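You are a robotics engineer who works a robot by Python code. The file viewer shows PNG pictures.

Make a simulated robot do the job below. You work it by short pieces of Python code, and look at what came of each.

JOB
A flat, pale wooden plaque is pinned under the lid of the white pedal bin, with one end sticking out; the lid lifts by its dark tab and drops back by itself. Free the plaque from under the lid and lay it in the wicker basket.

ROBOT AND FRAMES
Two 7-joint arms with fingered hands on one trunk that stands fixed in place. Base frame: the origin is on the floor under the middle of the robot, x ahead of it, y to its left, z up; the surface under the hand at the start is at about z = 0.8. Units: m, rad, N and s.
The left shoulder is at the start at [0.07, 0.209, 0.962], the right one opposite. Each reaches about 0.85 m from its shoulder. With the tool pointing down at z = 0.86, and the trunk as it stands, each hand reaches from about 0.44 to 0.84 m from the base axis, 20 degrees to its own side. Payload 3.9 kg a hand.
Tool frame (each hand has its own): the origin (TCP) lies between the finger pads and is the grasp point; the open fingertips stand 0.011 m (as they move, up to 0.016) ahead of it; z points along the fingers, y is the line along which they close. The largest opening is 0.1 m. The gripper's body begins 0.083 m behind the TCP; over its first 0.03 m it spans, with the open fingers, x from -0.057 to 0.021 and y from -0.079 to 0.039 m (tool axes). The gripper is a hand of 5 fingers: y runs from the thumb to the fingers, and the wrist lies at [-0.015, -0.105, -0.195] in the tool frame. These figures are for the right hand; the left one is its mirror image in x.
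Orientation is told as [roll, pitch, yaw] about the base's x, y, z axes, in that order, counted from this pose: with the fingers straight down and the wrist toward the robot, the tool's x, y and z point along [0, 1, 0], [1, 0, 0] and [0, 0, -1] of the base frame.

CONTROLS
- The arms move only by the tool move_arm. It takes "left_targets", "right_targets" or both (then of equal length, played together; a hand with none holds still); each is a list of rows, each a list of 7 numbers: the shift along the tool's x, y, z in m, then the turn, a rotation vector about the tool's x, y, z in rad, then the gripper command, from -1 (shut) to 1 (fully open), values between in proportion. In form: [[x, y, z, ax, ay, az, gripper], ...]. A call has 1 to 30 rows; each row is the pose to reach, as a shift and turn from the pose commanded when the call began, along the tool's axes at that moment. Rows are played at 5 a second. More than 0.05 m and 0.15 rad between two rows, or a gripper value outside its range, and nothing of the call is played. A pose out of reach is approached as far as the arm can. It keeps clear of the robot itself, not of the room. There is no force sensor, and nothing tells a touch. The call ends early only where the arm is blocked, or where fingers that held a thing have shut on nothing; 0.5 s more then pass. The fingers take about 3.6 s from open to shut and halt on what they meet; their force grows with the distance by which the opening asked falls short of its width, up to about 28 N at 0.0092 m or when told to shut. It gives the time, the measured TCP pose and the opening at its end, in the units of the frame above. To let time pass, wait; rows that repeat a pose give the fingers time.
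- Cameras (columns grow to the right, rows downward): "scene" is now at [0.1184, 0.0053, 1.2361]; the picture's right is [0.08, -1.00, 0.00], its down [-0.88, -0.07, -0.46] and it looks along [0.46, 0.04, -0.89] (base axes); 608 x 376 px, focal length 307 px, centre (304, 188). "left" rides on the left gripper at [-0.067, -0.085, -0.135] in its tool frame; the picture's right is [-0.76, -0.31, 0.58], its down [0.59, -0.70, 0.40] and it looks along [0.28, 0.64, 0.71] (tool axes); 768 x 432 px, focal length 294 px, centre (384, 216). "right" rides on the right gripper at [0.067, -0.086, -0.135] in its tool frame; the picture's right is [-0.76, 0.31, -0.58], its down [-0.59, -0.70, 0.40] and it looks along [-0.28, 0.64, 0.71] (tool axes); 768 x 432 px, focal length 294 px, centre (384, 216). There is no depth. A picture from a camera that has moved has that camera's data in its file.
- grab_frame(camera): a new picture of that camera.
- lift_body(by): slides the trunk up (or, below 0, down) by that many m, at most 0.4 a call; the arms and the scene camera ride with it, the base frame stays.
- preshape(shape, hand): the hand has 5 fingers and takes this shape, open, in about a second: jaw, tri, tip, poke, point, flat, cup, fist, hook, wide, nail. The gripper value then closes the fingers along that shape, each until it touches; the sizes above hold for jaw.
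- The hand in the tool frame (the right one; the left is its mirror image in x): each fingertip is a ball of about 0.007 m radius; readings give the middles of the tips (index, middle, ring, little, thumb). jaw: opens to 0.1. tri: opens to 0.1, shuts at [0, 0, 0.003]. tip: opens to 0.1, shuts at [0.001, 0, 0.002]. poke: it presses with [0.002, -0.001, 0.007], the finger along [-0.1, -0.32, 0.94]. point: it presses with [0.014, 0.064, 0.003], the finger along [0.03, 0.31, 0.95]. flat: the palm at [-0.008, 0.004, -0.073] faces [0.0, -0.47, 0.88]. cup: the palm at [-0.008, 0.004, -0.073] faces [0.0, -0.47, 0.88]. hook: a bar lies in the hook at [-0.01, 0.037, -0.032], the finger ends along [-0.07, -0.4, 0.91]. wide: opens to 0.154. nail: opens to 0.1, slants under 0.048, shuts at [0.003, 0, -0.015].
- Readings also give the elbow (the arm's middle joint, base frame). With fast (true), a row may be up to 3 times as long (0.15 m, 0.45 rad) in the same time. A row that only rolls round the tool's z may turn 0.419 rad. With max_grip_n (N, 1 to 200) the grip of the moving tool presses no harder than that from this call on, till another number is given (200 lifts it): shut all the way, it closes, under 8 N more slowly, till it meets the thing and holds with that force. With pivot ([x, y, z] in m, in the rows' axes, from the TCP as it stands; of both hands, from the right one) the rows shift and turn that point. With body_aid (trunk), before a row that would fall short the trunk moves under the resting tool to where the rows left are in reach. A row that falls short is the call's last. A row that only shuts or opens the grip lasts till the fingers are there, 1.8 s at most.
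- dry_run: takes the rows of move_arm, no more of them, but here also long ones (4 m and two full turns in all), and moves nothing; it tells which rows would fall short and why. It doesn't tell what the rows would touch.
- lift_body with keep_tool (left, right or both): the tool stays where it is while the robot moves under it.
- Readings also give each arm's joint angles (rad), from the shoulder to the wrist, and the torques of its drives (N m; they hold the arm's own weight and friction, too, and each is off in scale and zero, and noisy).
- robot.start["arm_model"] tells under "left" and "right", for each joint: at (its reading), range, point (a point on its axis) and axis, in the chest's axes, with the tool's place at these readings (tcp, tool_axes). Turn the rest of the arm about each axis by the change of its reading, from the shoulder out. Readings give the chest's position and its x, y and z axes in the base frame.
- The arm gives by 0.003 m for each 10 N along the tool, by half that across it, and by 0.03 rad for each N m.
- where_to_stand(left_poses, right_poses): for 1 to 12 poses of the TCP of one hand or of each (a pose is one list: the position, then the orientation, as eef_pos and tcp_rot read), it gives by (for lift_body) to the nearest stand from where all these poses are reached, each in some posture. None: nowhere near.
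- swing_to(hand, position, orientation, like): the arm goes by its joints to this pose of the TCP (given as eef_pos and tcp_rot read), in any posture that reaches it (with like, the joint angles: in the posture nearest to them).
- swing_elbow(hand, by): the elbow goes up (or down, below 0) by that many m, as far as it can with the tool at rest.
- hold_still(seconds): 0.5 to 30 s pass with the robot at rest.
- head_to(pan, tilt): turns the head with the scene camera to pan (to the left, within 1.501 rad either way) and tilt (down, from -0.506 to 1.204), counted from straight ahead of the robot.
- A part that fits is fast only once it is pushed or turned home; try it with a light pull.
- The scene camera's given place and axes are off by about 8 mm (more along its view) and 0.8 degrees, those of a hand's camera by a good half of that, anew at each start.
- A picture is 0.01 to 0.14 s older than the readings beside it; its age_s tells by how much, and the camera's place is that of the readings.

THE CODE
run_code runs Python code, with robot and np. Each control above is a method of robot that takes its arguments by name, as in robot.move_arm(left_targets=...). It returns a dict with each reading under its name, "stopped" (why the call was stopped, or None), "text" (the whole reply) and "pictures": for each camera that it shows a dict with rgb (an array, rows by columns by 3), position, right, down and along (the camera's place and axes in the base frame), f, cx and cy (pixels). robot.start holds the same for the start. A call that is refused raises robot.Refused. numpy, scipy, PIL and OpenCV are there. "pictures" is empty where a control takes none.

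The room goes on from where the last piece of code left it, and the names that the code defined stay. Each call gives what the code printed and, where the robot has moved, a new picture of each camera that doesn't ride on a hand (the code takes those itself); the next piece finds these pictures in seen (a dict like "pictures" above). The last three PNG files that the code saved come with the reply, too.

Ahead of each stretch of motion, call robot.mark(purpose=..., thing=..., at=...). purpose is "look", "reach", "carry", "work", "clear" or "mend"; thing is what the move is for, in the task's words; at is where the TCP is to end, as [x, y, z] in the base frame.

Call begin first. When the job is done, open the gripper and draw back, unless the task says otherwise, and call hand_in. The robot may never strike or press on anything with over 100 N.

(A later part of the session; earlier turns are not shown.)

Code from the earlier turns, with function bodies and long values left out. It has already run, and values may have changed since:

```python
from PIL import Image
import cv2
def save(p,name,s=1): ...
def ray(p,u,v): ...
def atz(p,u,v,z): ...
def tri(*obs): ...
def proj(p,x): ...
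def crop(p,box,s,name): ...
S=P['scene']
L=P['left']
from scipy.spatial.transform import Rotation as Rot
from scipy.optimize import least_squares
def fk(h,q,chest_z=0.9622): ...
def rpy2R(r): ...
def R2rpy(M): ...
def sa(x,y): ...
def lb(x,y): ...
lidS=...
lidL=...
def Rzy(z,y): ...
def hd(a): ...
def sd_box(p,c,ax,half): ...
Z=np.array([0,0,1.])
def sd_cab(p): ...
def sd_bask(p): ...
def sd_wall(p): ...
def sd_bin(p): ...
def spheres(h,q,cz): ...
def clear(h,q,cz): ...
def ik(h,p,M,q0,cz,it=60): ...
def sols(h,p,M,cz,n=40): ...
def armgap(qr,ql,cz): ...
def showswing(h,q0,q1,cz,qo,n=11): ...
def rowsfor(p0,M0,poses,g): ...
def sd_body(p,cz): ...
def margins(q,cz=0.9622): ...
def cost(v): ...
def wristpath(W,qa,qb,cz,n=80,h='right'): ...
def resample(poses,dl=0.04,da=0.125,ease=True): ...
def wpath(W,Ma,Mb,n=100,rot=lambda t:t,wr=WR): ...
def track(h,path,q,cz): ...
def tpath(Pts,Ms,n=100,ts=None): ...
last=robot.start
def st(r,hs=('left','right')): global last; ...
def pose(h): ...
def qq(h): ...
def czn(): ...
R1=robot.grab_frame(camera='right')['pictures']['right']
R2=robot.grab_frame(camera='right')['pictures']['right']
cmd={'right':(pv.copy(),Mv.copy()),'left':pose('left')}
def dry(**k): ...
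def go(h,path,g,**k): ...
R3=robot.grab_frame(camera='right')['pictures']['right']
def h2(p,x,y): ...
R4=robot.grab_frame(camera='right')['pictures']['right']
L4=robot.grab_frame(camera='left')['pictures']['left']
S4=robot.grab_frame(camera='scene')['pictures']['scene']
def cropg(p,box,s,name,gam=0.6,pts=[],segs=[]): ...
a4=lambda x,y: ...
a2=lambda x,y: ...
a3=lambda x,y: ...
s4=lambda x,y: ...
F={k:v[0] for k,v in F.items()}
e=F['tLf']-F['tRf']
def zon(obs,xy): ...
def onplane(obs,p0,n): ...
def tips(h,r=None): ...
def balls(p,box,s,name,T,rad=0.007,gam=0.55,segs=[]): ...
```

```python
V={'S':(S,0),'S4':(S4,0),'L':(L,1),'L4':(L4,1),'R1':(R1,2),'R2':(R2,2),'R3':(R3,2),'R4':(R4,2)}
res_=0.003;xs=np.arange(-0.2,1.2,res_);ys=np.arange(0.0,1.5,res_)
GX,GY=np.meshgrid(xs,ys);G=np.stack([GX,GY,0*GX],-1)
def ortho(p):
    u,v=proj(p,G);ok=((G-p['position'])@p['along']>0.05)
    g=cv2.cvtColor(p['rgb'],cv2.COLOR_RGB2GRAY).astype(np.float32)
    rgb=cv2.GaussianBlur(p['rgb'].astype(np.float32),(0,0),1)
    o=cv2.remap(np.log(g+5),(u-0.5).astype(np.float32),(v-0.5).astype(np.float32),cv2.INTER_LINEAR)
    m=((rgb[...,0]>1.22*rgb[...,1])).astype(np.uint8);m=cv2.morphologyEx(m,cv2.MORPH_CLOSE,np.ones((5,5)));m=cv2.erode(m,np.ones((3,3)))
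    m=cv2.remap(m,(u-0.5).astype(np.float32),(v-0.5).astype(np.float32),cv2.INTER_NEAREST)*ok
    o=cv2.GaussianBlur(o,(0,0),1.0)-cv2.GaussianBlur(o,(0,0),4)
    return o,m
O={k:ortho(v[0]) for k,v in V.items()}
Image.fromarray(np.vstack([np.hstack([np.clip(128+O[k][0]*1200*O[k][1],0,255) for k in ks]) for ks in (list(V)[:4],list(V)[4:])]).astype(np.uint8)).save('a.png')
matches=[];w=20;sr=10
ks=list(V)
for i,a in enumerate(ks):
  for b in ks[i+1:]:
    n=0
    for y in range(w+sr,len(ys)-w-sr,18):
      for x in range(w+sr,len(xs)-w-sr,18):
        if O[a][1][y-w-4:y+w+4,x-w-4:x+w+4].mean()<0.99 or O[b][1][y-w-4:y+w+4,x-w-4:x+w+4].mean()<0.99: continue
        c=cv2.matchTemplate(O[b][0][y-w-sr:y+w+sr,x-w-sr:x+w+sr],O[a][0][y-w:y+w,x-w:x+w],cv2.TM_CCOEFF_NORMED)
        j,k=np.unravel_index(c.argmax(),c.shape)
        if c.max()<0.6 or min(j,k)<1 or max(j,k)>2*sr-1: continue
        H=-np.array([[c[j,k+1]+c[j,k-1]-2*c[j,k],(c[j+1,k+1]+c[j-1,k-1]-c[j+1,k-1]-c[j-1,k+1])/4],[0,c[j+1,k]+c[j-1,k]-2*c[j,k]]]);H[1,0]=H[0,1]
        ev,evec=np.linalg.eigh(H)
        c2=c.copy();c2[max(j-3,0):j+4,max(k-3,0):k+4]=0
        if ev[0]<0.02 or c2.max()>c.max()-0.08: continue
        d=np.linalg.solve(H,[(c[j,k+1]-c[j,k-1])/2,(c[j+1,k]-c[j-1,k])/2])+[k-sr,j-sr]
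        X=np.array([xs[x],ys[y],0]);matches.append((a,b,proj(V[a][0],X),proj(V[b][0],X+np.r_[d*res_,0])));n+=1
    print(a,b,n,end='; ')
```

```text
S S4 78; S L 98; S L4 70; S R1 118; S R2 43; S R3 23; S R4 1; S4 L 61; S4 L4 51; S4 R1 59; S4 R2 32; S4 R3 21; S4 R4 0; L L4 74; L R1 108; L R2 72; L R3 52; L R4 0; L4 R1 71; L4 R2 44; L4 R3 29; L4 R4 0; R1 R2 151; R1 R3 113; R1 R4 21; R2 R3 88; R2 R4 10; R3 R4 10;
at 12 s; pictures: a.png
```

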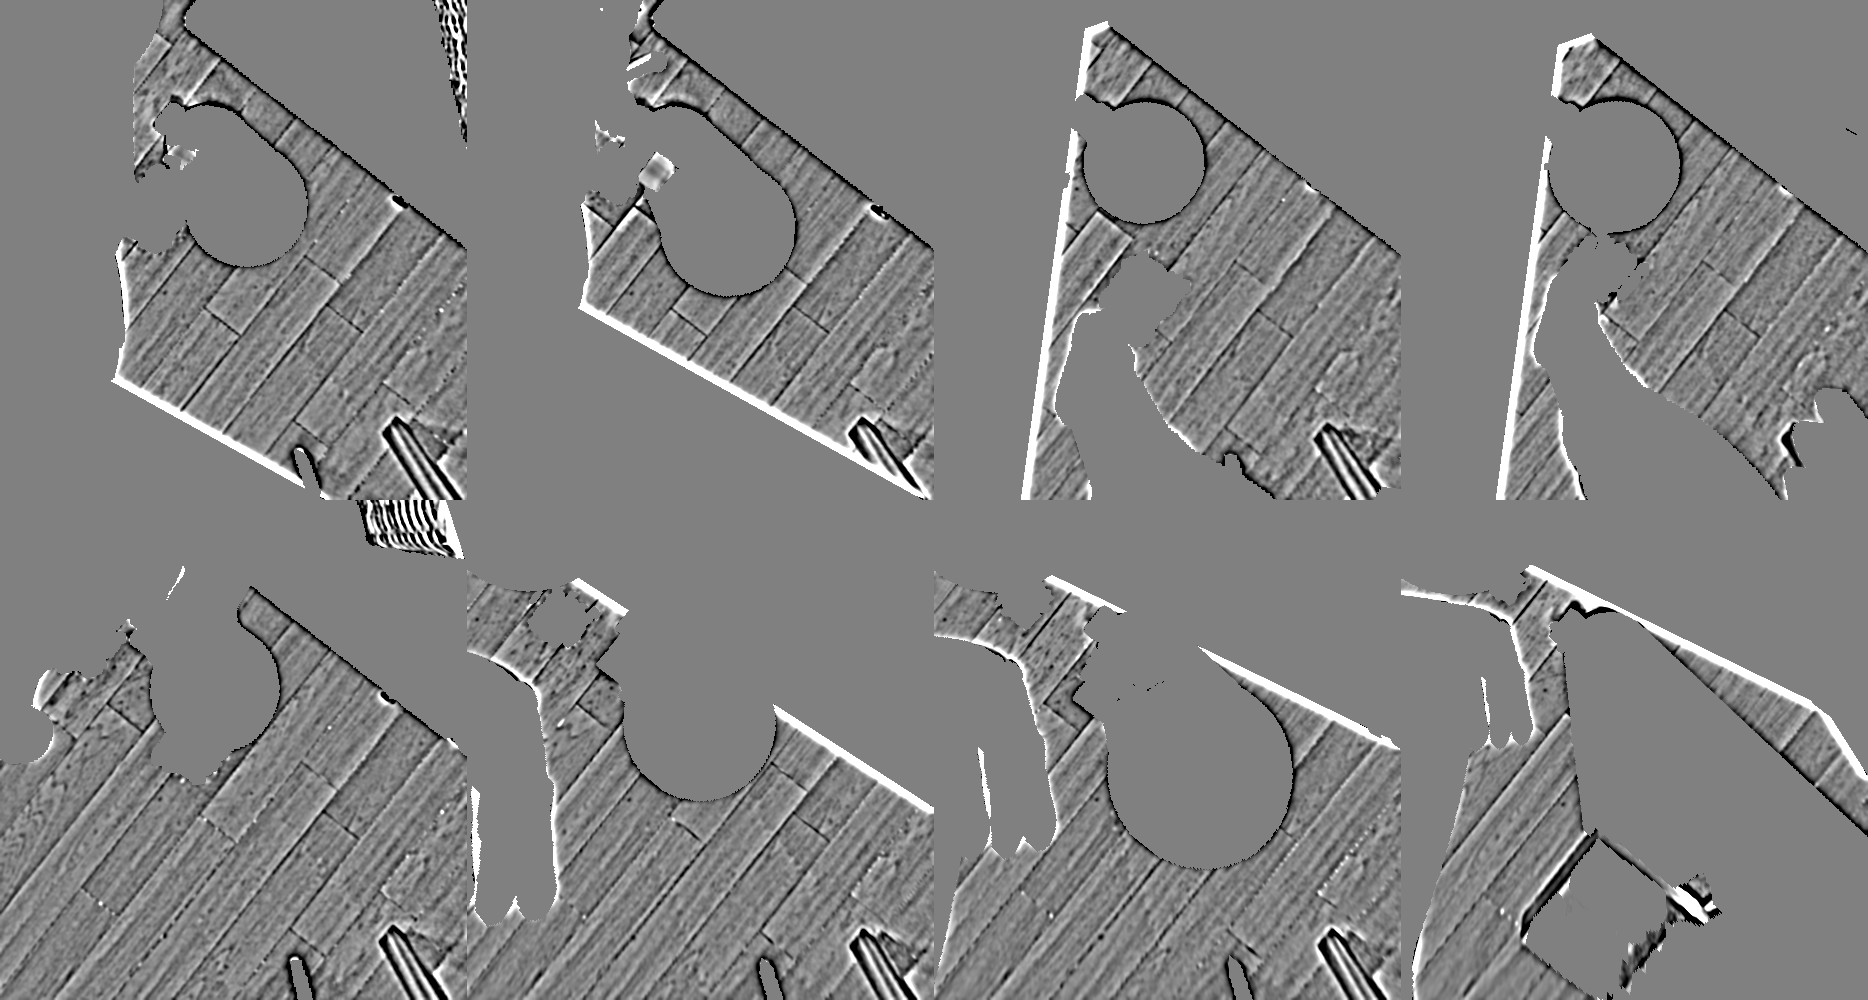

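```python
def corr(p,x):
    A=np.array([p['right'],p['down'],p['along']]).T
    B=A@Rot.from_rotvec(x[3:6]).as_matrix()
    q=dict(p);q['position']=p['position']+A@x[:3];q['right'],q['down'],q['along']=B.T
    return q
grp={}
for a,b,ua,ub in matches: grp.setdefault((a,b),[]).append(np.r_[ua,ub])
grp={k:np.array(v) for k,v in grp.items()}
def o_(n,t): return (n,t[1],t[2])
sa0=lambda x,y:('S',110+x/7,170+y/7)
lb0=lambda x,y:('L',500+x/6,285+y/6)
feat={'pR':[o_('R4',a4(1022,287)),o_('R2',a2(758,168)),o_('R3',a3(773,178)),o_('S4',s4(738,488)),sa0(690,727),lb0(990,832)],
'pL':[o_('R4',a4(1408,810)),o_('R2',a2(757,752)),o_('R3',a3(893,718)),o_('S4',s4(370,708)),sa0(533,827),('R1',413,264.5)],
'tRb':[o_('R4',a4(132,260)),o_('R2',a2(112,208)),o_('R3',a3(135,274)),o_('S4',s4(572,118))],
'tLb':[o_('R2',a2(175,818)),o_('R3',a3(345,818)),o_('S4',s4(172,345)),lb0(608,741),sa0(437,665),('L4',1187/2,833/2)],
}
fing=[('R4',tips('right')[0],310+475/6,190+208/6),('R4',tips('right')[1],310+595/6,190+296/6),('R4',tips('right')[2],310+725/6,190+370/6),
('L4',tips('left')[0],300+413/6,170+205/6),('L4',tips('left')[1],300+322/6,170+297/6),('L4',tips('left')[2],300+200/6,170+360/6)]
x0=np.r_[np.zeros(18+6*len(V)),np.concatenate([F[k] for k in feat])]
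def resid(x):
    C={k:corr(p,x[6*c:6*c+6]+x[18+6*i:24+6*i]) for i,(k,(p,c)) in enumerate(V.items())}
    r=[]
    for (a,b),m in grp.items():
        p=C[a];d=p['along']+np.outer((m[:,0]-p['cx'])/p['f'],p['right'])+np.outer((m[:,1]-p['cy'])/p['f'],p['down'])
        X=p['position']-d*(p['position'][2]/d[:,2:3]);u,v=proj(C[b],X)
        e=np.r_[u-m[:,2],v-m[:,3]]/0.4;r.append(np.sign(e)*np.sqrt(np.log1p(e**2))*0.6)
    Xs=x[18+6*len(V):].reshape(-1,3)
    for X,(k,obs) in zip(Xs,feat.items()):
        for n,u,v in obs: r.append((np.array(proj(C[n],X))-[u,v])/0.4)
    for n,X,u,v in fing: r.append((np.array(proj(C[n],X))-[u,v])/2.0)
    r.append(x[:18]/np.r_[[0.006]*3,[0.012]*3,[0.0035]*3,[0.007]*3,[0.0035]*3,[0.007]*3])
    r.append(x[18:18+6*len(V)]/np.tile([0.0006]*3+[0.0015]*3,len(V)))
    return np.concatenate(r)
sol=least_squares(resid,x0,x_scale=0.01,max_nfev=40);x=sol.x
CAL=x[:18].reshape(3,6);print(CAL);print(x[18:18+6*len(V)].reshape(-1,6))
sd=np.sqrt(np.diag(np.linalg.inv(sol.jac.T@sol.jac)));print(sd[:18].reshape(3,6),sd[-12:])
FF=dict(zip(feat,x[18+6*len(V):].reshape(-1,3)));print(FF)
nm=2*len(matches);print(np.median(np.abs(sol.fun[:nm]))/0.6*0.4,(sol.fun[nm:nm+44]*0.4).round(1),(sol.fun[nm+44:nm+56]*2).round(1))
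for a,b in [('pL','pR'),('tLb','tRb')]:
    e=FF[a]-FF[b];print(np.linalg.norm(e),np.degrees(np.arctan2(e[1],e[0]))-90)
VC={k:corr(p,x[6*c:6*c+6]+x[18+6*i:24+6*i]) for i,(k,(p,c)) in enumerate(V.items())}
def grab(c): return corr(robot.grab_frame(camera=c)['pictures'][c],CAL[['scene','left','right'].index(c)])
```

```text
[[-0.0001  0.0012  0.0016 -0.0022 -0.0088  0.0026]
 [-0.0016 -0.0014 -0.0023  0.0023 -0.0003 -0.0069]
 [ 0.0015 -0.0009  0.0085  0.0049 -0.0021  0.0042]]
[[-0.      0.0001  0.0001  0.0001 -0.0002 -0.0001]
 [ 0.     -0.0001 -0.     -0.0001  0.      0.0001]
 [-0.0001  0.      0.0001 -0.0002 -0.0001 -0.0005]
 [ 0.0001 -0.0001 -0.0002  0.0003  0.0001  0.0002]
 [ 0.0003 -0.     -0.      0.0003  0.0008 -0.0013]
 [-0.0002 -0.0004  0.0003 -0.0004 -0.0008  0.0011]
 [ 0.0001  0.0008 -0.0003 -0.0019 -0.0002  0.    ]
 [-0.0002 -0.0004  0.0003  0.0023  0.0001  0.0003]]
[[0.0015 0.0015 0.0018 0.0015 0.0017 0.0023]
 [0.001  0.001  0.0015 0.0019 0.0018 0.0022]
 [0.0008 0.0008 0.0016 0.0013 0.0016 0.0018]] [0.0007 0.0014 0.0011 0.0007 0.0015 0.0011 0.0008 0.0014 0.0011 0.0008
 0.0014 0.0014]
{'pR': array([0.277 , 0.2967, 0.3544]), 'pL': array([0.2346, 0.3503, 0.3549]), 'tRb': array([0.3414, 0.3424, 0.3623]), 'tLb': array([0.2936, 0.4012, 0.3635])}
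0.11810787441379367 [-0.1 -0.2 -0.   0.  -0.4  0.1 -0.   0.2 -0.   0.5  0.2  0.3 -0.   0.
 -0.4 -0.3  0.3  0.  -0.2 -0.1 -0.1  0.2  0.1  0.   0.1  0.1 -0.1 -0.2
 -0.1  0.   0.1 -0.   0.3 -0.1  0.2  0.2 -0.  -0.3 -0.3 -0.3  0.3 -0.1
  0.   0.1] [ 0.2  1.2  0.2 -0.1 -1.6 -1.3 -0.5  1.2  1.  -0.4  0.1 -1.2]
0.06835926388614379 38.353565505327026
0.07585190075334412 39.08800616580285
at 12 s; pictures: none, as the robot has not moved
```

```python
E=(FF['pR']+FF['pL'])/2;E[2]=0
A_=hd(38.6);N_=hd(128.6);BM=np.array([A_,N_,Z]).T
def W(a,n,z): return E+A_*a+N_*n+Z*z
def loc(p): return (np.array(p)-E)@BM
def c_(n,t): return (VC[n],t[1],t[2])
print('tab R2');
for xy in [(112,208),(200,218),(280,228),(305,270),(322,500),(338,740),(315,778),(250,798),(175,818),(155,350),(183,520),(190,660)]: print(xy,loc(atz(*c_('R2',a2(*xy)),0.363)))
print('tab R4')
for xy in [(132,260),(250,293),(380,326),(440,365),(640,570),(830,775)]: print(xy,loc(atz(*c_('R4',a4(*xy)),0.3625)))
print('tab S4')
for xy in [(572,118),(588,215),(570,255),(430,335),(275,420),(230,420),(172,345)]: print(xy,loc(atz(*c_('S4',s4(*xy)),0.363)))
print('plaque bottom',zon(c_('R4',a4(1053,222)),FF['pR']),'tab bottom',zon(c_('R4',a4(165,217)),FF['tRb']))
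print('plaque edge',loc(onplane(c_('R4',a4(260,207)),FF['pR'],N_)))
for z in [0.355,0.365,0.375]:
    out=[]
    for pts,fn in [(lidS,sa0),(lidL,lb0)]:
        X=np.array([loc(atz(*c_(fn(*p)[0],fn(*p)),z))[:2] for p in pts])
        r=least_squares(lambda c:np.linalg.norm(X-c[:2],axis=1)-c[2],[0.2,0,0.1]);out.append(r.x)
    print(z,out)
print('hinge',loc(tri(c_('S',sa0(385,137)),c_('L',lb0(222,115)))[0]),loc(tri(c_('S',sa0(238,207)),c_('L',lb0(115,212)))[0]))
# dome profile: lowest height of the silhouette rays over each radius
sil=[(0,435),(50,485),(110,535),(200,590),(260,617),(320,642),(400,662),(460,665),(510,652)]
for rad in [0,0.03,0.06,0.08,0.1,0.11,0.12]:
    zs=[]
    for u,v in sil:
        o,d=ray(VC['R4'],u/2,v/2);X=loc(o+np.linspace(0.1,0.55,900)[:,None]*d);rr=np.hypot(X[:,0]-0.197,X[:,1]);m=np.abs(rr-rad)<(0.002 if rad else 0.02)
        if m.any(): zs.append(X[m,2].min())
    print(rad,min(zs) if zs else None)
```

```text
tab R2
(112, 208) [ 0.0783 -0.0385  0.363 ]
(200, 218) [ 0.067  -0.0365  0.363 ]
(280, 228) [ 0.0569 -0.0346  0.363 ]
(305, 270) [ 0.0542 -0.0297  0.363 ]
(322, 500) [ 0.0542 -0.0028  0.363 ]
(338, 740) [0.0545 0.0278 0.363 ]
(315, 778) [0.0582 0.0328 0.363 ]
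(250, 798) [0.0676 0.0352 0.363 ]
(175, 818) [0.0787 0.0376 0.363 ]
(155, 350) [ 0.0746 -0.022   0.363 ]
(183, 520) [ 0.0732 -0.0014  0.363 ]
(190, 660) [0.0742 0.0164 0.363 ]
tab R4
(132, 260) [ 0.0782 -0.039   0.3625]
(250, 293) [ 0.0676 -0.0361  0.3625]
(380, 326) [ 0.0557 -0.0335  0.3625]
(440, 365) [ 0.0532 -0.0292  0.3625]
(640, 570) [ 0.054  -0.0022  0.3625]
(830, 775) [0.0565 0.0306 0.3625]
tab S4
(572, 118) [ 0.0784 -0.0385  0.363 ]
(588, 215) [ 0.0589 -0.0337  0.363 ]
(570, 255) [ 0.0535 -0.0281  0.363 ]
(430, 335) [ 0.0534 -0.0015  0.363 ]
(275, 420) [0.0539 0.0271 0.363 ]
(230, 420) [0.0584 0.0337 0.363 ]
(172, 345) [0.0777 0.0375 0.363 ]
plaque bottom [0.2776 0.2966 0.3492] tab bottom [0.3419 0.3422 0.3583]
plaque edge [ 0.0784 -0.0342  0.353 ]
0.355 [array([ 0.201 , -0.0002,  0.1264]), array([ 0.1976, -0.002 ,  0.1267])]
0.365 [array([ 0.1952, -0.002 ,  0.125 ]), array([ 0.1964, -0.0023,  0.1254])]
0.375 [array([ 0.1894, -0.0039,  0.1236]), array([ 0.1953, -0.0027,  0.124 ])]
hinge [ 0.3198 -0.0363  0.3604] [0.3183 0.0305 0.368 ]
0 0.395494491429516
0.03 0.3938743035010852
0.06 0.3897082386279428
0.08 0.38487926214821006
0.1 0.3784330117190139
0.11 0.37340636833978613
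0.12 0.36921527212747757
at 12 s; pictures: none, as the robot has not moved
```

```python
robot.mark(purpose='reach',thing='dark tab of the lid',at=[float(v) for v in W(0.066,0,0.359)])
r=robot.preshape(shape='tip',hand='left');st(r);print(r['left_fingertips'],r['right_fingertips'])
L5=grab('left');balls(L5,(200,120,500,432),4,'a.png',tips('left'),gam=0.45)
```

```text
t 12.9 stopped None chest [0.0002, 0.0009, 0.7226]
left [0.3936, 0.4497, 0.9119] [-0.001, -0.001, 0.448] open 0.0997 q [2.96  1.258 1.147 1.539 0.457 2.595 2.616] el [0.1025, 0.4756, 0.8333] {'cab': 0.228, 'bask': 0.197, 'wall': 0.588, 'bin': 0.382}
right [0.2214, 0.2718, 0.3602] [-1.788, 1.566, 2.666] open 0.0655 q [ 0.716  0.19   1.274  1.95  -0.288  0.962  0.621] el [0.2496, -0.2355, 0.5013] {'cab': 0.054, 'bask': 0.318, 'wall': 0.172, 'bin': 0.141}
[[-0.0016, 0.0551, -0.0001], [0.0089, -0.0109, -0.0302], [0.0251, -0.0155, -0.0353], [0.0354, -0.0129, -0.0402], [-0.0001, -0.0581, 0.0029]] [[0.0056, 0.0389, 0.0041], [-0.0108, 0.0396, 0.0034], [-0.0269, 0.0411, 0.0018], [-0.0422, 0.0409, -0.0153], [0.0006, -0.0403, 0.0026]]
at 13 s; pictures: scene, a.png
```

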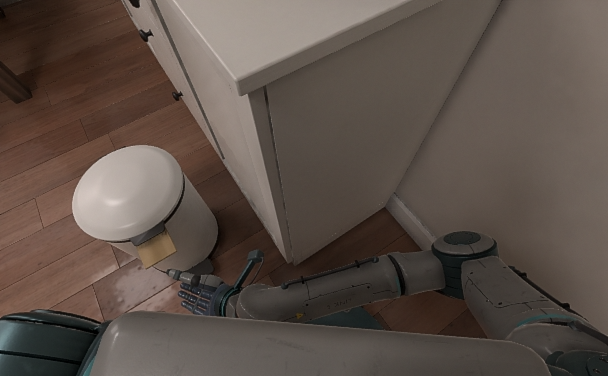

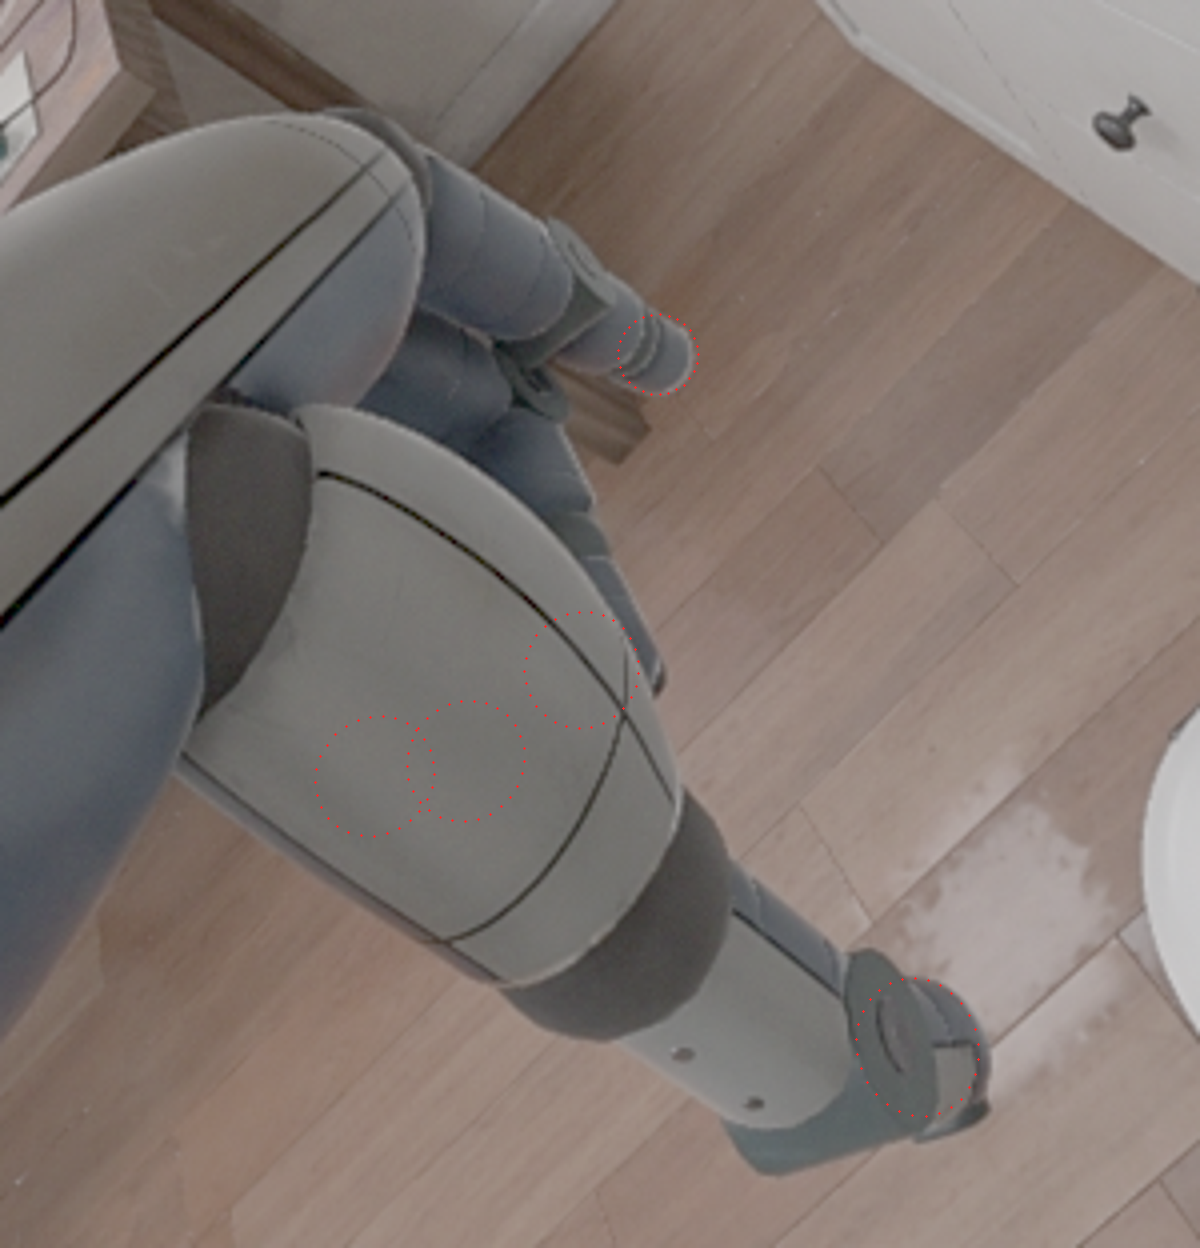

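```python
def Ml(tilt): 
    t=np.radians(tilt);return Rzy(-Z*np.cos(t)+A_*np.sin(t),-N_)
HINGE=W(0.322,0,0.354)
def lidrot(p,M,deg):
    Rr=Rot.from_rotvec(N_*np.radians(deg)).as_matrix()
    return HINGE+Rr@(p-HINGE),Rr@M
MT=Ml(20);pT=W(0.066,-0.0006,0.361)
print(loc(lidrot(pT,MT,15)[0]))
pre=pT-MT[:,2]*0.045
dL=tpath([cmd['left'][0],[0.36,0.41,0.68],pre-MT[:,2]*0.02+Z*0.04,pre],[cmd['left'][1],MT],ts=[0,0.9])
pathL=resample(dL,0.036,0.1);print(len(pathL))
ext=[(pT,MT)]+[lidrot(pT,MT,d) for d in [5,10,15,20]]
for (p,M),(q,e) in zip(pathL+ext,track('left',pathL+ext,qq('left'),czn())):
    pts=fk('left',q,czn())[2];print(q.round(2),round(e,4),p.round(2),'el',pts[3].round(2),clear('left',q,czn())['cab'],armgap(qq('right'),q,czn()))
Mg=Rzy(hd(70),-Z);pG=W(0.024,-0.006,0.3517)
n=len(pathL)
dR=tpath([cmd['right'][0],(cmd['right'][0]+pG)/2-Z*0.003,pG],[cmd['right'][1],Mg])
sm=lambda t:3*t*t-2*t**3
pathR=[dR[int(round(99*sm(t)))] for t in np.linspace(0,1,n+1)[1:]]
print(robot.dry_run(left_targets=rowsfor(*cmd['left'],pathL+ext,0.8),right_targets=rowsfor(*cmd['right'],pathR+[pathR[-1]]*5,0))['text'])
for out in [[(W(-0.05,-0.006,0.36),Mg),(W(-0.1,-0.006,0.36),Mg)],[(W(-0.03,0.02,0.37),Rzy(hd(82),-Z)),(W(-0.08,0.05,0.37),Rzy(hd(92),-Z))]]:
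    print(robot.dry_run(left_targets=rowsfor(*cmd['left'],pathL+ext+[ext[-1]]*2,0.8),right_targets=rowsfor(*cmd['right'],pathR+[pathR[-1]]*5+out,0))['text'])
```

```text
[ 0.0765 -0.0006  0.427 ]
17
[2.95 1.32 1.16 1.62 0.48 2.57 2.62] 0.0 [0.39 0.45 0.89] el [0.1  0.48 0.82] 0.228 0.196
[2.93 1.45 1.18 1.75 0.51 2.51 2.62] 0.0 [0.39 0.44 0.86] el [0.09 0.49 0.78] 0.225 0.196
[2.91 1.56 1.19 1.88 0.55 2.44 2.6 ] 0.0 [0.39 0.44 0.83] el [0.09 0.5  0.75] 0.208 0.196
[2.9  1.68 1.18 1.99 0.58 2.38 2.57] 0.0 [0.38 0.44 0.79] el [0.08 0.5  0.72] 0.195 0.196
[2.89 1.8  1.17 2.09 0.59 2.34 2.52] 0.0 [0.38 0.43 0.76] el [0.07 0.49 0.68] 0.186 0.196
[2.87 1.93 1.16 2.19 0.6  2.3  2.45] 0.0 [0.37 0.42 0.73] el [0.06 0.49 0.65] 0.181 0.196
[2.84 2.05 1.16 2.28 0.61 2.26 2.36] 0.0 [0.36 0.41 0.7 ] el [0.05 0.48 0.61] 0.177 0.196
[2.8  2.18 1.16 2.37 0.62 2.22 2.26] 0.0 [0.35 0.4  0.66] el [0.03 0.46 0.58] 0.173 0.196
[2.75 2.32 1.17 2.45 0.64 2.18 2.16] 0.0 [0.34 0.39 0.63] el [0.01 0.44 0.56] 0.17 0.194
[2.69 2.44 1.17 2.5  0.68 2.12 2.04] 0.0043 [0.33 0.38 0.6 ] el [-0.01  0.42  0.54] 0.168 0.191
[2.58 2.52 1.17 2.5  0.77 2.01 1.94] 0.0178 [0.32 0.37 0.57] el [-0.04  0.4   0.53] 0.169 0.191
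[2.36 2.56 1.2  2.5  0.97 1.76 1.89] 0.0265 [0.3  0.36 0.54] el [-0.08  0.39  0.56] 0.17 0.195
[2.06 2.56 1.23 2.5  1.2  1.42 1.84] 0.029 [0.3  0.35 0.51] el [-0.12  0.39  0.61] 0.17 0.196
[1.88 2.56 1.17 2.5  1.31 1.2  1.74] 0.0242 [0.29 0.35 0.48] el [-0.14  0.39  0.64] 0.168 0.177
[1.82 2.56 1.07 2.5  1.29 1.06 1.69] 0.0126 [0.29 0.35 0.44] el [-0.15  0.39  0.65] 0.164 0.15
[1.8  2.56 0.98 2.5  1.22 0.97 1.73] 0.0012 [0.29 0.35 0.42] el [-0.15  0.39  0.65] 0.16 0.131
[1.81 2.54 0.93 2.48 1.2  0.93 1.73] 0.0 [0.3  0.35 0.4 ] el [-0.14  0.39  0.65] 0.16 0.123
[1.88 2.47 0.79 2.35 1.18 0.84 1.73] 0.0 [0.31 0.36 0.36] el [-0.13  0.4   0.64] 0.16 0.114
[1.87 2.42 0.89 2.35 1.25 0.97 1.75] 0.0 [0.31 0.37 0.38] el [-0.12  0.42  0.65] 0.159 0.13
[1.88 2.36 0.98 2.32 1.32 1.1  1.77] 0.0 [0.31 0.37 0.41] el [-0.1   0.43  0.65] 0.159 0.148
[1.89 2.29 1.05 2.28 1.38 1.22 1.78] 0.0 [0.32 0.37 0.43] el [-0.09  0.44  0.66] 0.159 0.168
[1.9  2.22 1.12 2.22 1.45 1.34 1.79] 0.0 [0.32 0.38 0.45] el [-0.07  0.45  0.66] 0.159 0.189
left hand would fall short: row 10, 11, 12, 13, 14, 15, 16, 17 (row 10: joint 4 at its end (1 is at the shoulder); short by 0.005 m and 0.017 rad; another posture of the arm reaches the last pose; with body_aid the robot looks for a place from which the rows are in reach)
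left fingertips at the last pose, as now bent (base frame): [[0.355, 0.333, 0.447], [0.322, 0.39, 0.477], [0.332, 0.404, 0.483], [0.341, 0.408, 0.487], [0.285, 0.422, 0.444]]
right fingertips at the last pose, as now bent (base frame): [[0.285, 0.335, 0.312], [0.269, 0.341, 0.311], [0.253, 0.344, 0.311], [0.233, 0.334, 0.31], [0.279, 0.337, 0.391]]
left hand would fall short: row 10, 11, 12, 13, 14, 15, 16, 17 (row 10: joint 4 at its end (1 is at the shoulder); short by 0.005 m and 0.017 rad; another posture of the arm reaches the last pose; with body_aid the robot looks for a place from which the rows are in reach)
left fingertips at the last pose, as now bent (base frame): [[0.355, 0.333, 0.447], [0.322, 0.39, 0.477], [0.332, 0.404, 0.483], [0.341, 0.408, 0.487], [0.285, 0.422, 0.444]]
right fingertips at the last pose, as now bent (base frame): [[0.188, 0.258, 0.321], [0.172, 0.264, 0.32], [0.156, 0.267, 0.32], [0.136, 0.257, 0.319], [0.182, 0.259, 0.4]]
left hand would fall short: row 10, 11, 12, 13, 14, 15, 16, 17 (row 10: joint 4 at its end (1 is at the shoulder); short by 0.005 m and 0.017 rad; another posture of the arm reaches the last pose; with body_aid the robot looks for a place from which the rows are in reach)
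left fingertips at the last pose, as now bent (base frame): [[0.355, 0.333, 0.447], [0.322, 0.39, 0.477], [0.332, 0.404, 0.483], [0.341, 0.408, 0.487], [0.285, 0.422, 0.444]]
right fingertips at the last pose, as now bent (base frame): [[0.167, 0.317, 0.331], [0.15, 0.316, 0.33], [0.135, 0.313, 0.33], [0.12, 0.296, 0.329], [0.161, 0.316, 0.41]]
at 13 s; pictures: scene
```

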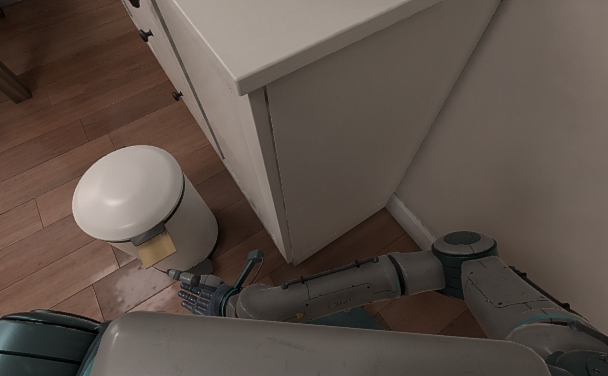

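```python
MT=Ml(18)
pre,Mpre=lidrot(pT,MT,6)
dL=tpath([cmd['left'][0],[0.385,0.445,0.66],[0.33,0.385,0.47],pre],[cmd['left'][1],Rzy(-Z,hd(-20)),Ml(3),Mpre])
pathL=resample(dL,0.036,0.1);n=len(pathL);print(n)
ext=[(pT,MT)]+[lidrot(pT,MT,d) for d in [5,10,15,20]]
for (p,M),(q,e) in list(zip(pathL+ext,track('left',pathL+ext,qq('left'),czn())))[::2]:
    pts=fk('left',q,czn())[2];print(q.round(2),round(e,4),p.round(2),'el',pts[3].round(2),clear('left',q,czn())['cab'])
pathR=[dR[int(round(99*sm(t)))] for t in np.linspace(0,1,n+1)[1:]]
ok=dry(left_targets=rowsfor(*cmd['left'],pathL+ext,0.8),right_targets=rowsfor(*cmd['right'],pathR+[pathR[-1]]*5,0))
def go2(pl,gl,pr,gr,**k):
    a=dict(left_targets=rowsfor(*cmd['left'],pl,gl),right_targets=rowsfor(*cmd['right'],pr,gr))
    if not dry(**a): return None
    r=robot.move_arm(**a,**k);st(r)
    for h,pa in [('left',pl),('right',pr)]:
        cmd[h]=(np.array(pa[-1][0],float),pa[-1][1].copy())
        p,M=pose(h);print('err',h,p-cmd[h][0],Rot.from_matrix(M@cmd[h][1].T).as_rotvec())
    return r
if ok:
    robot.mark(purpose='reach',thing='dark tab of the lid and end of the wooden plaque',at=[float(v) for v in pT])
    r=go2(pathL,np.linspace(1,0.8,n),pathR,np.linspace(0.3,-0.2,n))
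    print(loc(tips('left')),loc(tips('right')))
    L6=grab('left');R6=grab('right');S6=grab('scene');T6=np.r_[tips('left'),tips('right')]
    balls(L6,(230,100,620,432),4,'a.png',T6,gam=0.6);balls(R6,(170,130,560,432),4,'b.png',T6,gam=0.6)
```

```text
18
[2.94 1.32 1.17 1.59 0.49 2.56 2.61] 0.0 [0.39 0.45 0.9 ] el [0.1  0.48 0.82] 0.228
[2.88 1.53 1.2  1.76 0.61 2.41 2.58] 0.0 [0.4  0.45 0.83] el [0.09 0.49 0.76] 0.216
[2.85 1.72 1.17 1.87 0.72 2.28 2.49] 0.0 [0.4  0.46 0.77] el [0.08 0.5  0.7 ] 0.198
[2.82 1.89 1.13 1.96 0.8  2.19 2.34] 0.0 [0.39 0.45 0.71] el [0.06 0.49 0.66] 0.191
[2.77 2.05 1.09 2.03 0.85 2.12 2.16] 0.0 [0.38 0.44 0.65] el [0.04 0.48 0.62] 0.183
[2.69 2.23 1.05 2.13 0.88 2.06 1.97] 0.0 [0.37 0.42 0.59] el [0.02 0.45 0.58] 0.174
[2.59 2.38 0.99 2.2  0.9  1.99 1.77] 0.0 [0.35 0.4  0.52] el [-0.02  0.43  0.55] 0.166
[2.49 2.51 0.9  2.25 0.89 1.88 1.58] 0.0 [0.33 0.38 0.46] el [-0.05  0.4   0.54] 0.161
[2.19 2.55 0.85 2.32 1.04 1.41 1.64] 0.0 [0.31 0.37 0.4 ] el [-0.1   0.39  0.58] 0.16
[2.01 2.55 0.76 2.34 1.1  1.02 1.66] 0.0 [0.31 0.36 0.36] el [-0.13  0.39  0.61] 0.16
[2.02 2.41 0.92 2.3  1.22 1.26 1.73] 0.0 [0.31 0.37 0.41] el [-0.1   0.42  0.62] 0.159
[2.06 2.25 1.03 2.19 1.35 1.48 1.77] 0.0 [0.32 0.38 0.45] el [-0.06  0.45  0.63] 0.159
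every row is in reach
every row is in reach
t 17.0 stopped None chest [0.0004, -0.0009, 0.7229]
left [0.3091, 0.3661, 0.3876] [0.207, -0.001, -0.893] open 0.0918 q [2.049 2.491 0.845 2.325 1.141 1.204 1.693] el [-0.1106, 0.4024, 0.6076] {'cab': 0.159, 'bask': 0.354, 'wall': 0.582, 'bin': 0.01}
right [0.277, 0.3331, 0.3523] [3.033, 1.566, 1.119] open 0.0456 q [ 0.719 -0.014  1.353  1.655 -0.206  0.906  0.644] el [0.2527, -0.176, 0.5023] {'cab': 0.055, 'bask': 0.301, 'wall': 0.217, 'bin': 0.059}
err left [-0.0003  0.0006 -0.0001] [-0.0023  0.0013  0.0041]
err right [-0.0013 -0.0006  0.0006] [ 0.0043 -0.0021  0.0059]
[[ 0.0687 -0.0508  0.3866]
 [ 0.0706  0.0116  0.4214]
 [ 0.0826  0.0163  0.4322]
 [ 0.0917  0.0157  0.4421]
 [ 0.0684  0.0528  0.3847]] [[ 0.0282 -0.0078  0.3212]
 [ 0.0207  0.0055  0.3256]
 [ 0.0092  0.0193  0.3243]
 [-0.0098  0.0234  0.3232]
 [ 0.0243 -0.0044  0.3802]]
at 17 s; pictures: scene, a.png, b.png
```

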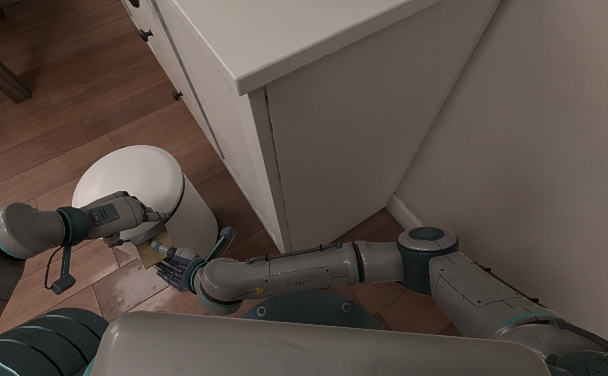

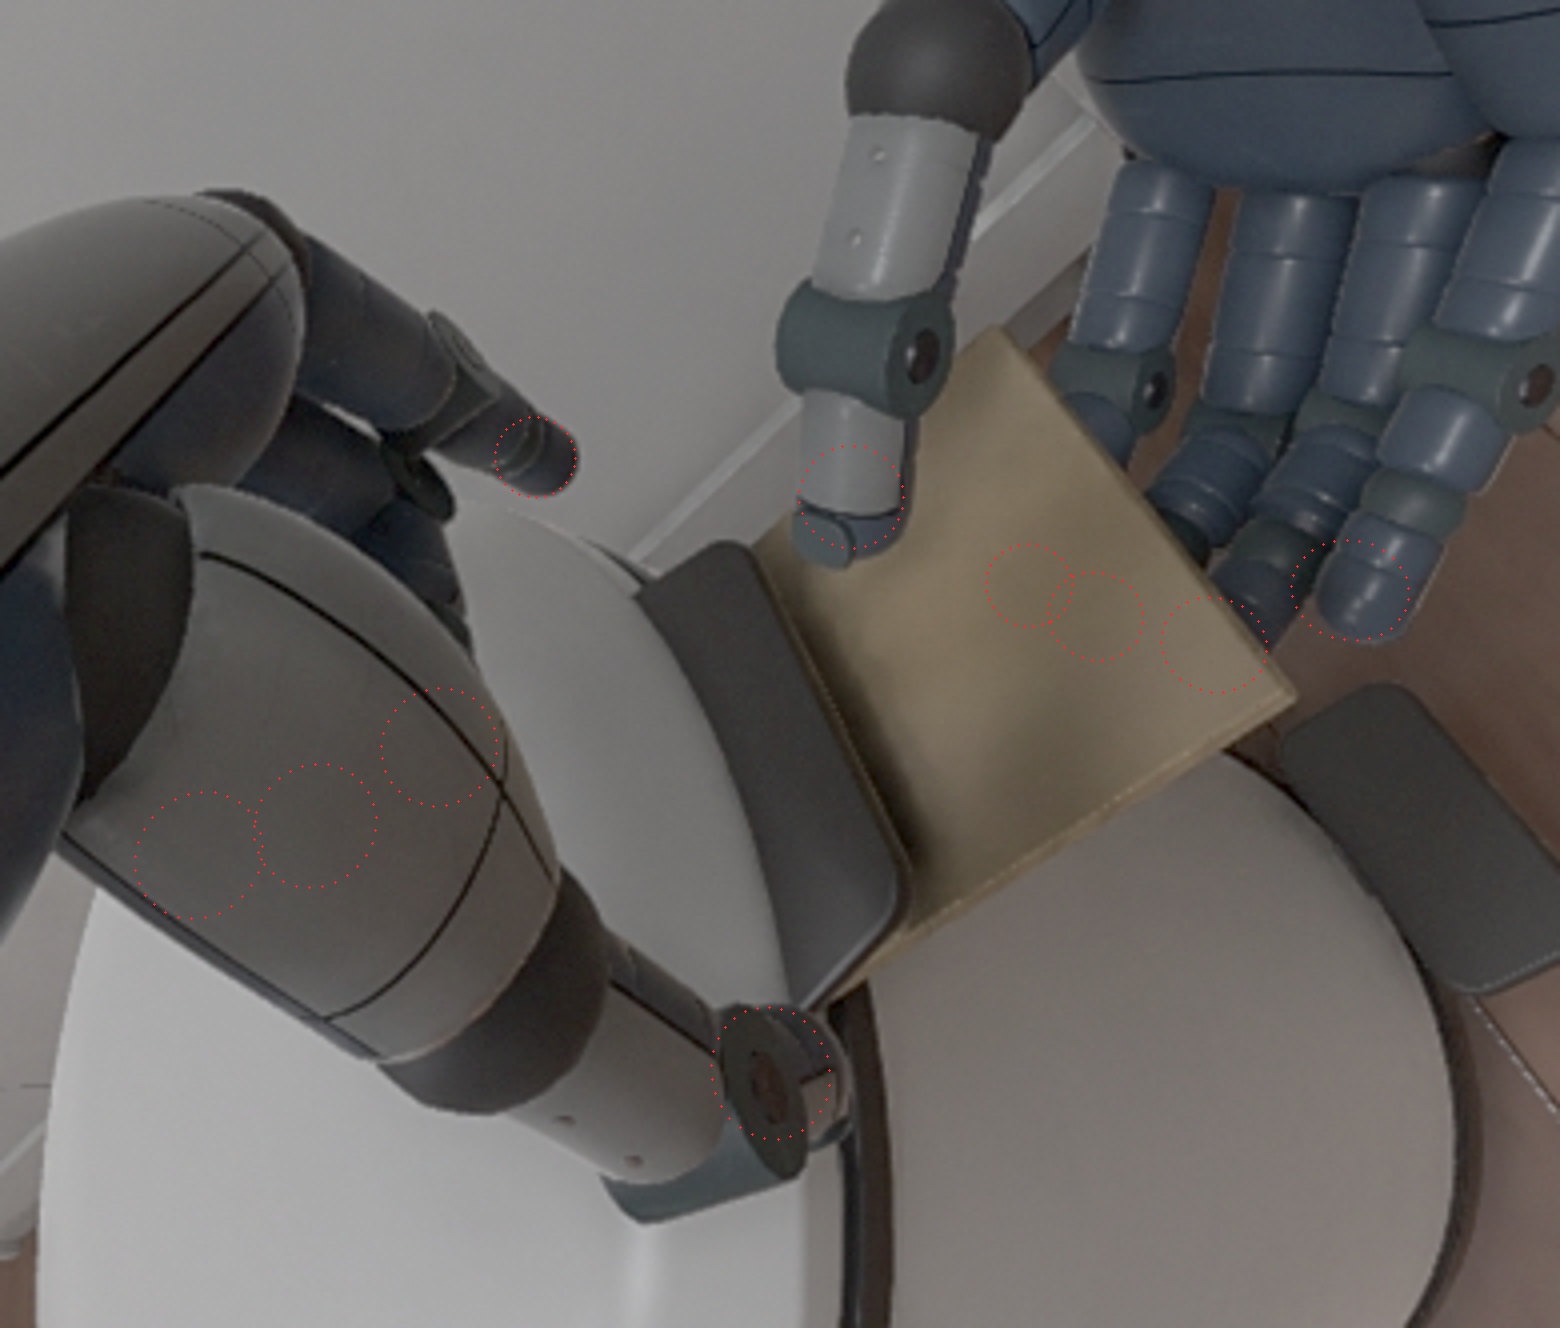

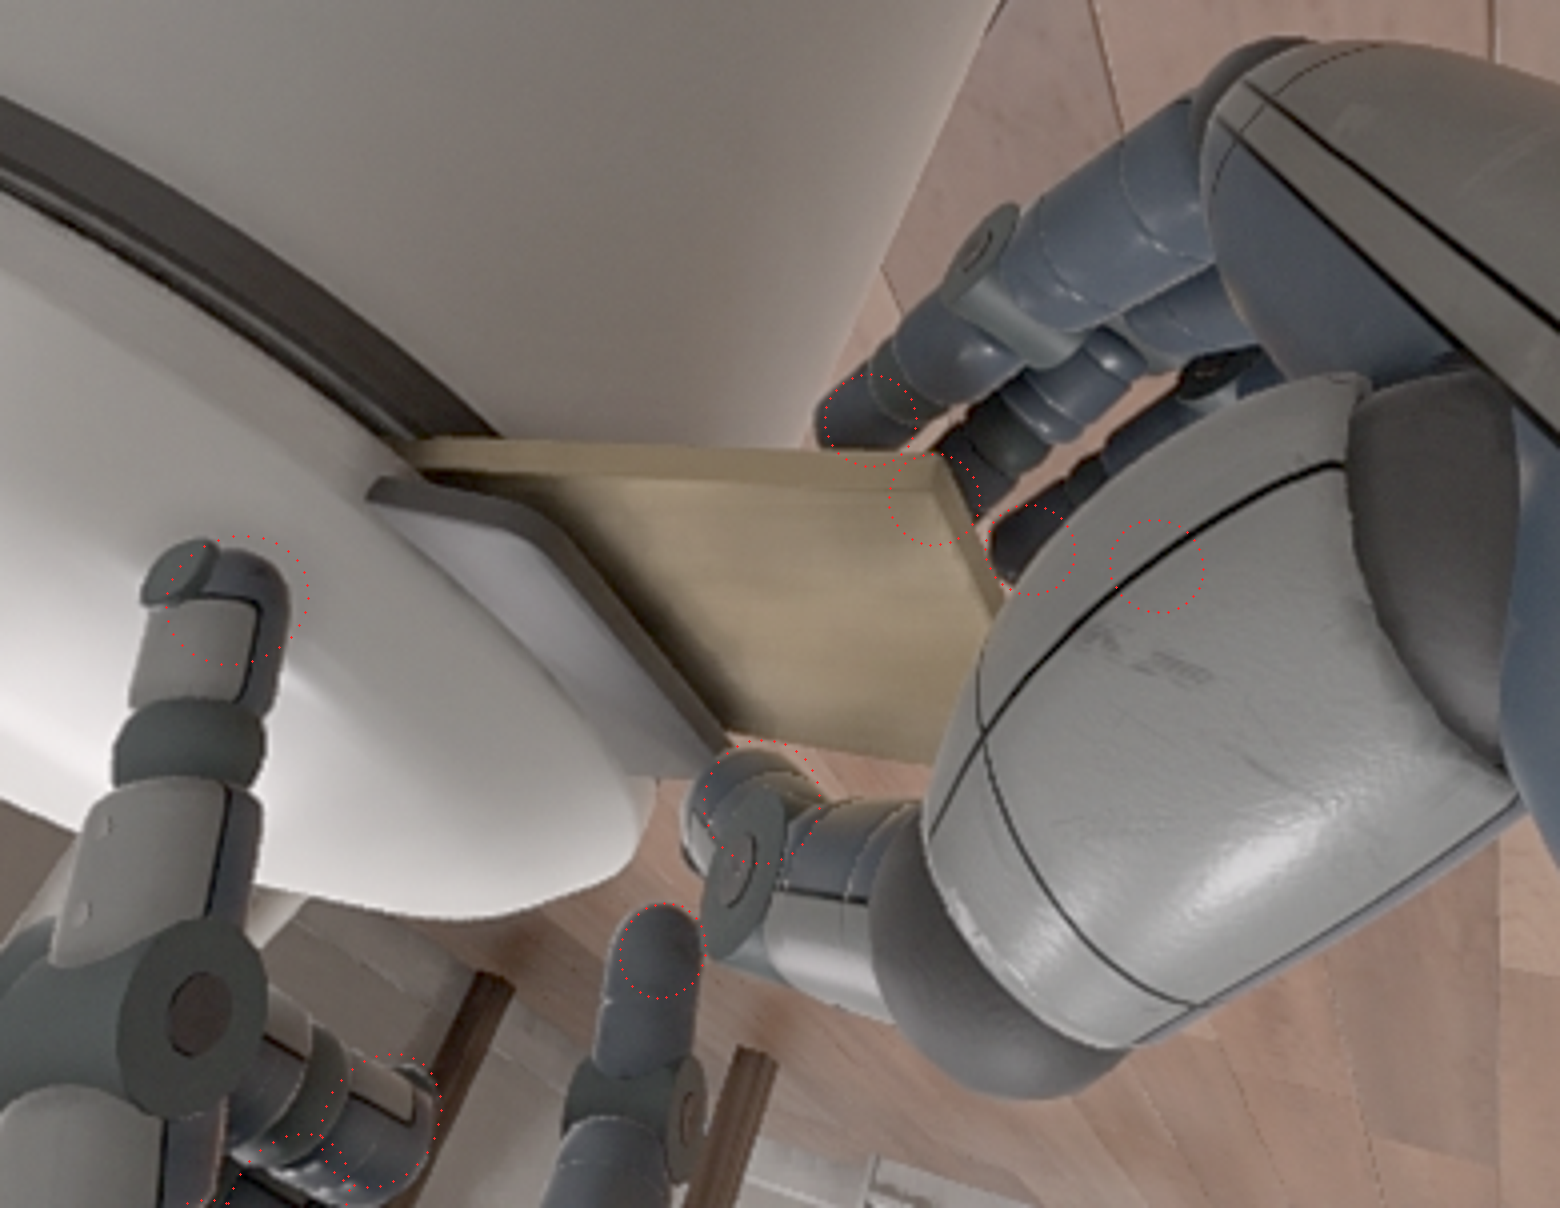

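```python
l6=lambda x,y:(L6,230+x/4,100+y/4)
r6=lambda x,y:(R6,170+x/4,130+y/4)
for nme,o in [('pR',[l6(990,325),r6(930,490)]),('tRb',[l6(636,595),r6(365,497)]),('tRf',[l6(733,542),r6(525,538)]),('Lindex',[l6(538,457),r6(228,606)]),('Rthumb',[l6(855,505),r6(745,812)]),('Lthumb',[l6(788,1078),r6(655,953)]),('pL',[l6(1290,688),c_('R4',a4(1408,810))])]:
    X,e=tri(*o);print(nme,loc(X),e)
def outline(dz=0):
    pl=[W(0.078,-0.0342,0.3535),W(0,-0.0342,0.3546),W(0,0.0342,0.3546),W(0.078,0.0342,0.3535)]
    tb=[W(0.078,-0.0385,0.3627),W(0.056,-0.034,0.3627),W(0.054,-0.029,0.3627),W(0.054,0.028,0.3627),W(0.057,0.033,0.3627),W(0.078,0.0375,0.3627)]
    return list(zip(pl,pl[1:]))+list(zip(tb,tb[1:]))
balls(L6,(330,160,580,400),6,'a.png',T6,segs=outline());balls(R6,(200,210,440,380),6,'b.png',T6,segs=outline())
```

```text
pR [ 0.0009 -0.031   0.3527] [array([-0.5,  0.2]), array([ 0.6, -0.1])]
tRb [ 0.0804 -0.0362  0.36  ] [array([-2.5, -0.2]), array([ 3.4, -1.1])]
tRf [ 0.0565 -0.0291  0.3605] [array([-2.1,  0. ]), array([ 2.7, -0.8])]
Lindex [ 0.0686 -0.0509  0.3871] [array([-1.2, -0.2]), array([ 2. , -0.8])]
Rthumb [ 0.0255 -0.0034  0.381 ] [array([-2.4,  0.3]), array([ 2.6, -0.7])]
Lthumb [0.0686 0.0534 0.3843] [array([-3.7, -0.1]), array([ 2.5, -1. ])]
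pL [0.001  0.0382 0.3529] [array([-3.7,  0.2]), array([2.1, 0.2])]
at 17 s; pictures: a.png, b.png
```

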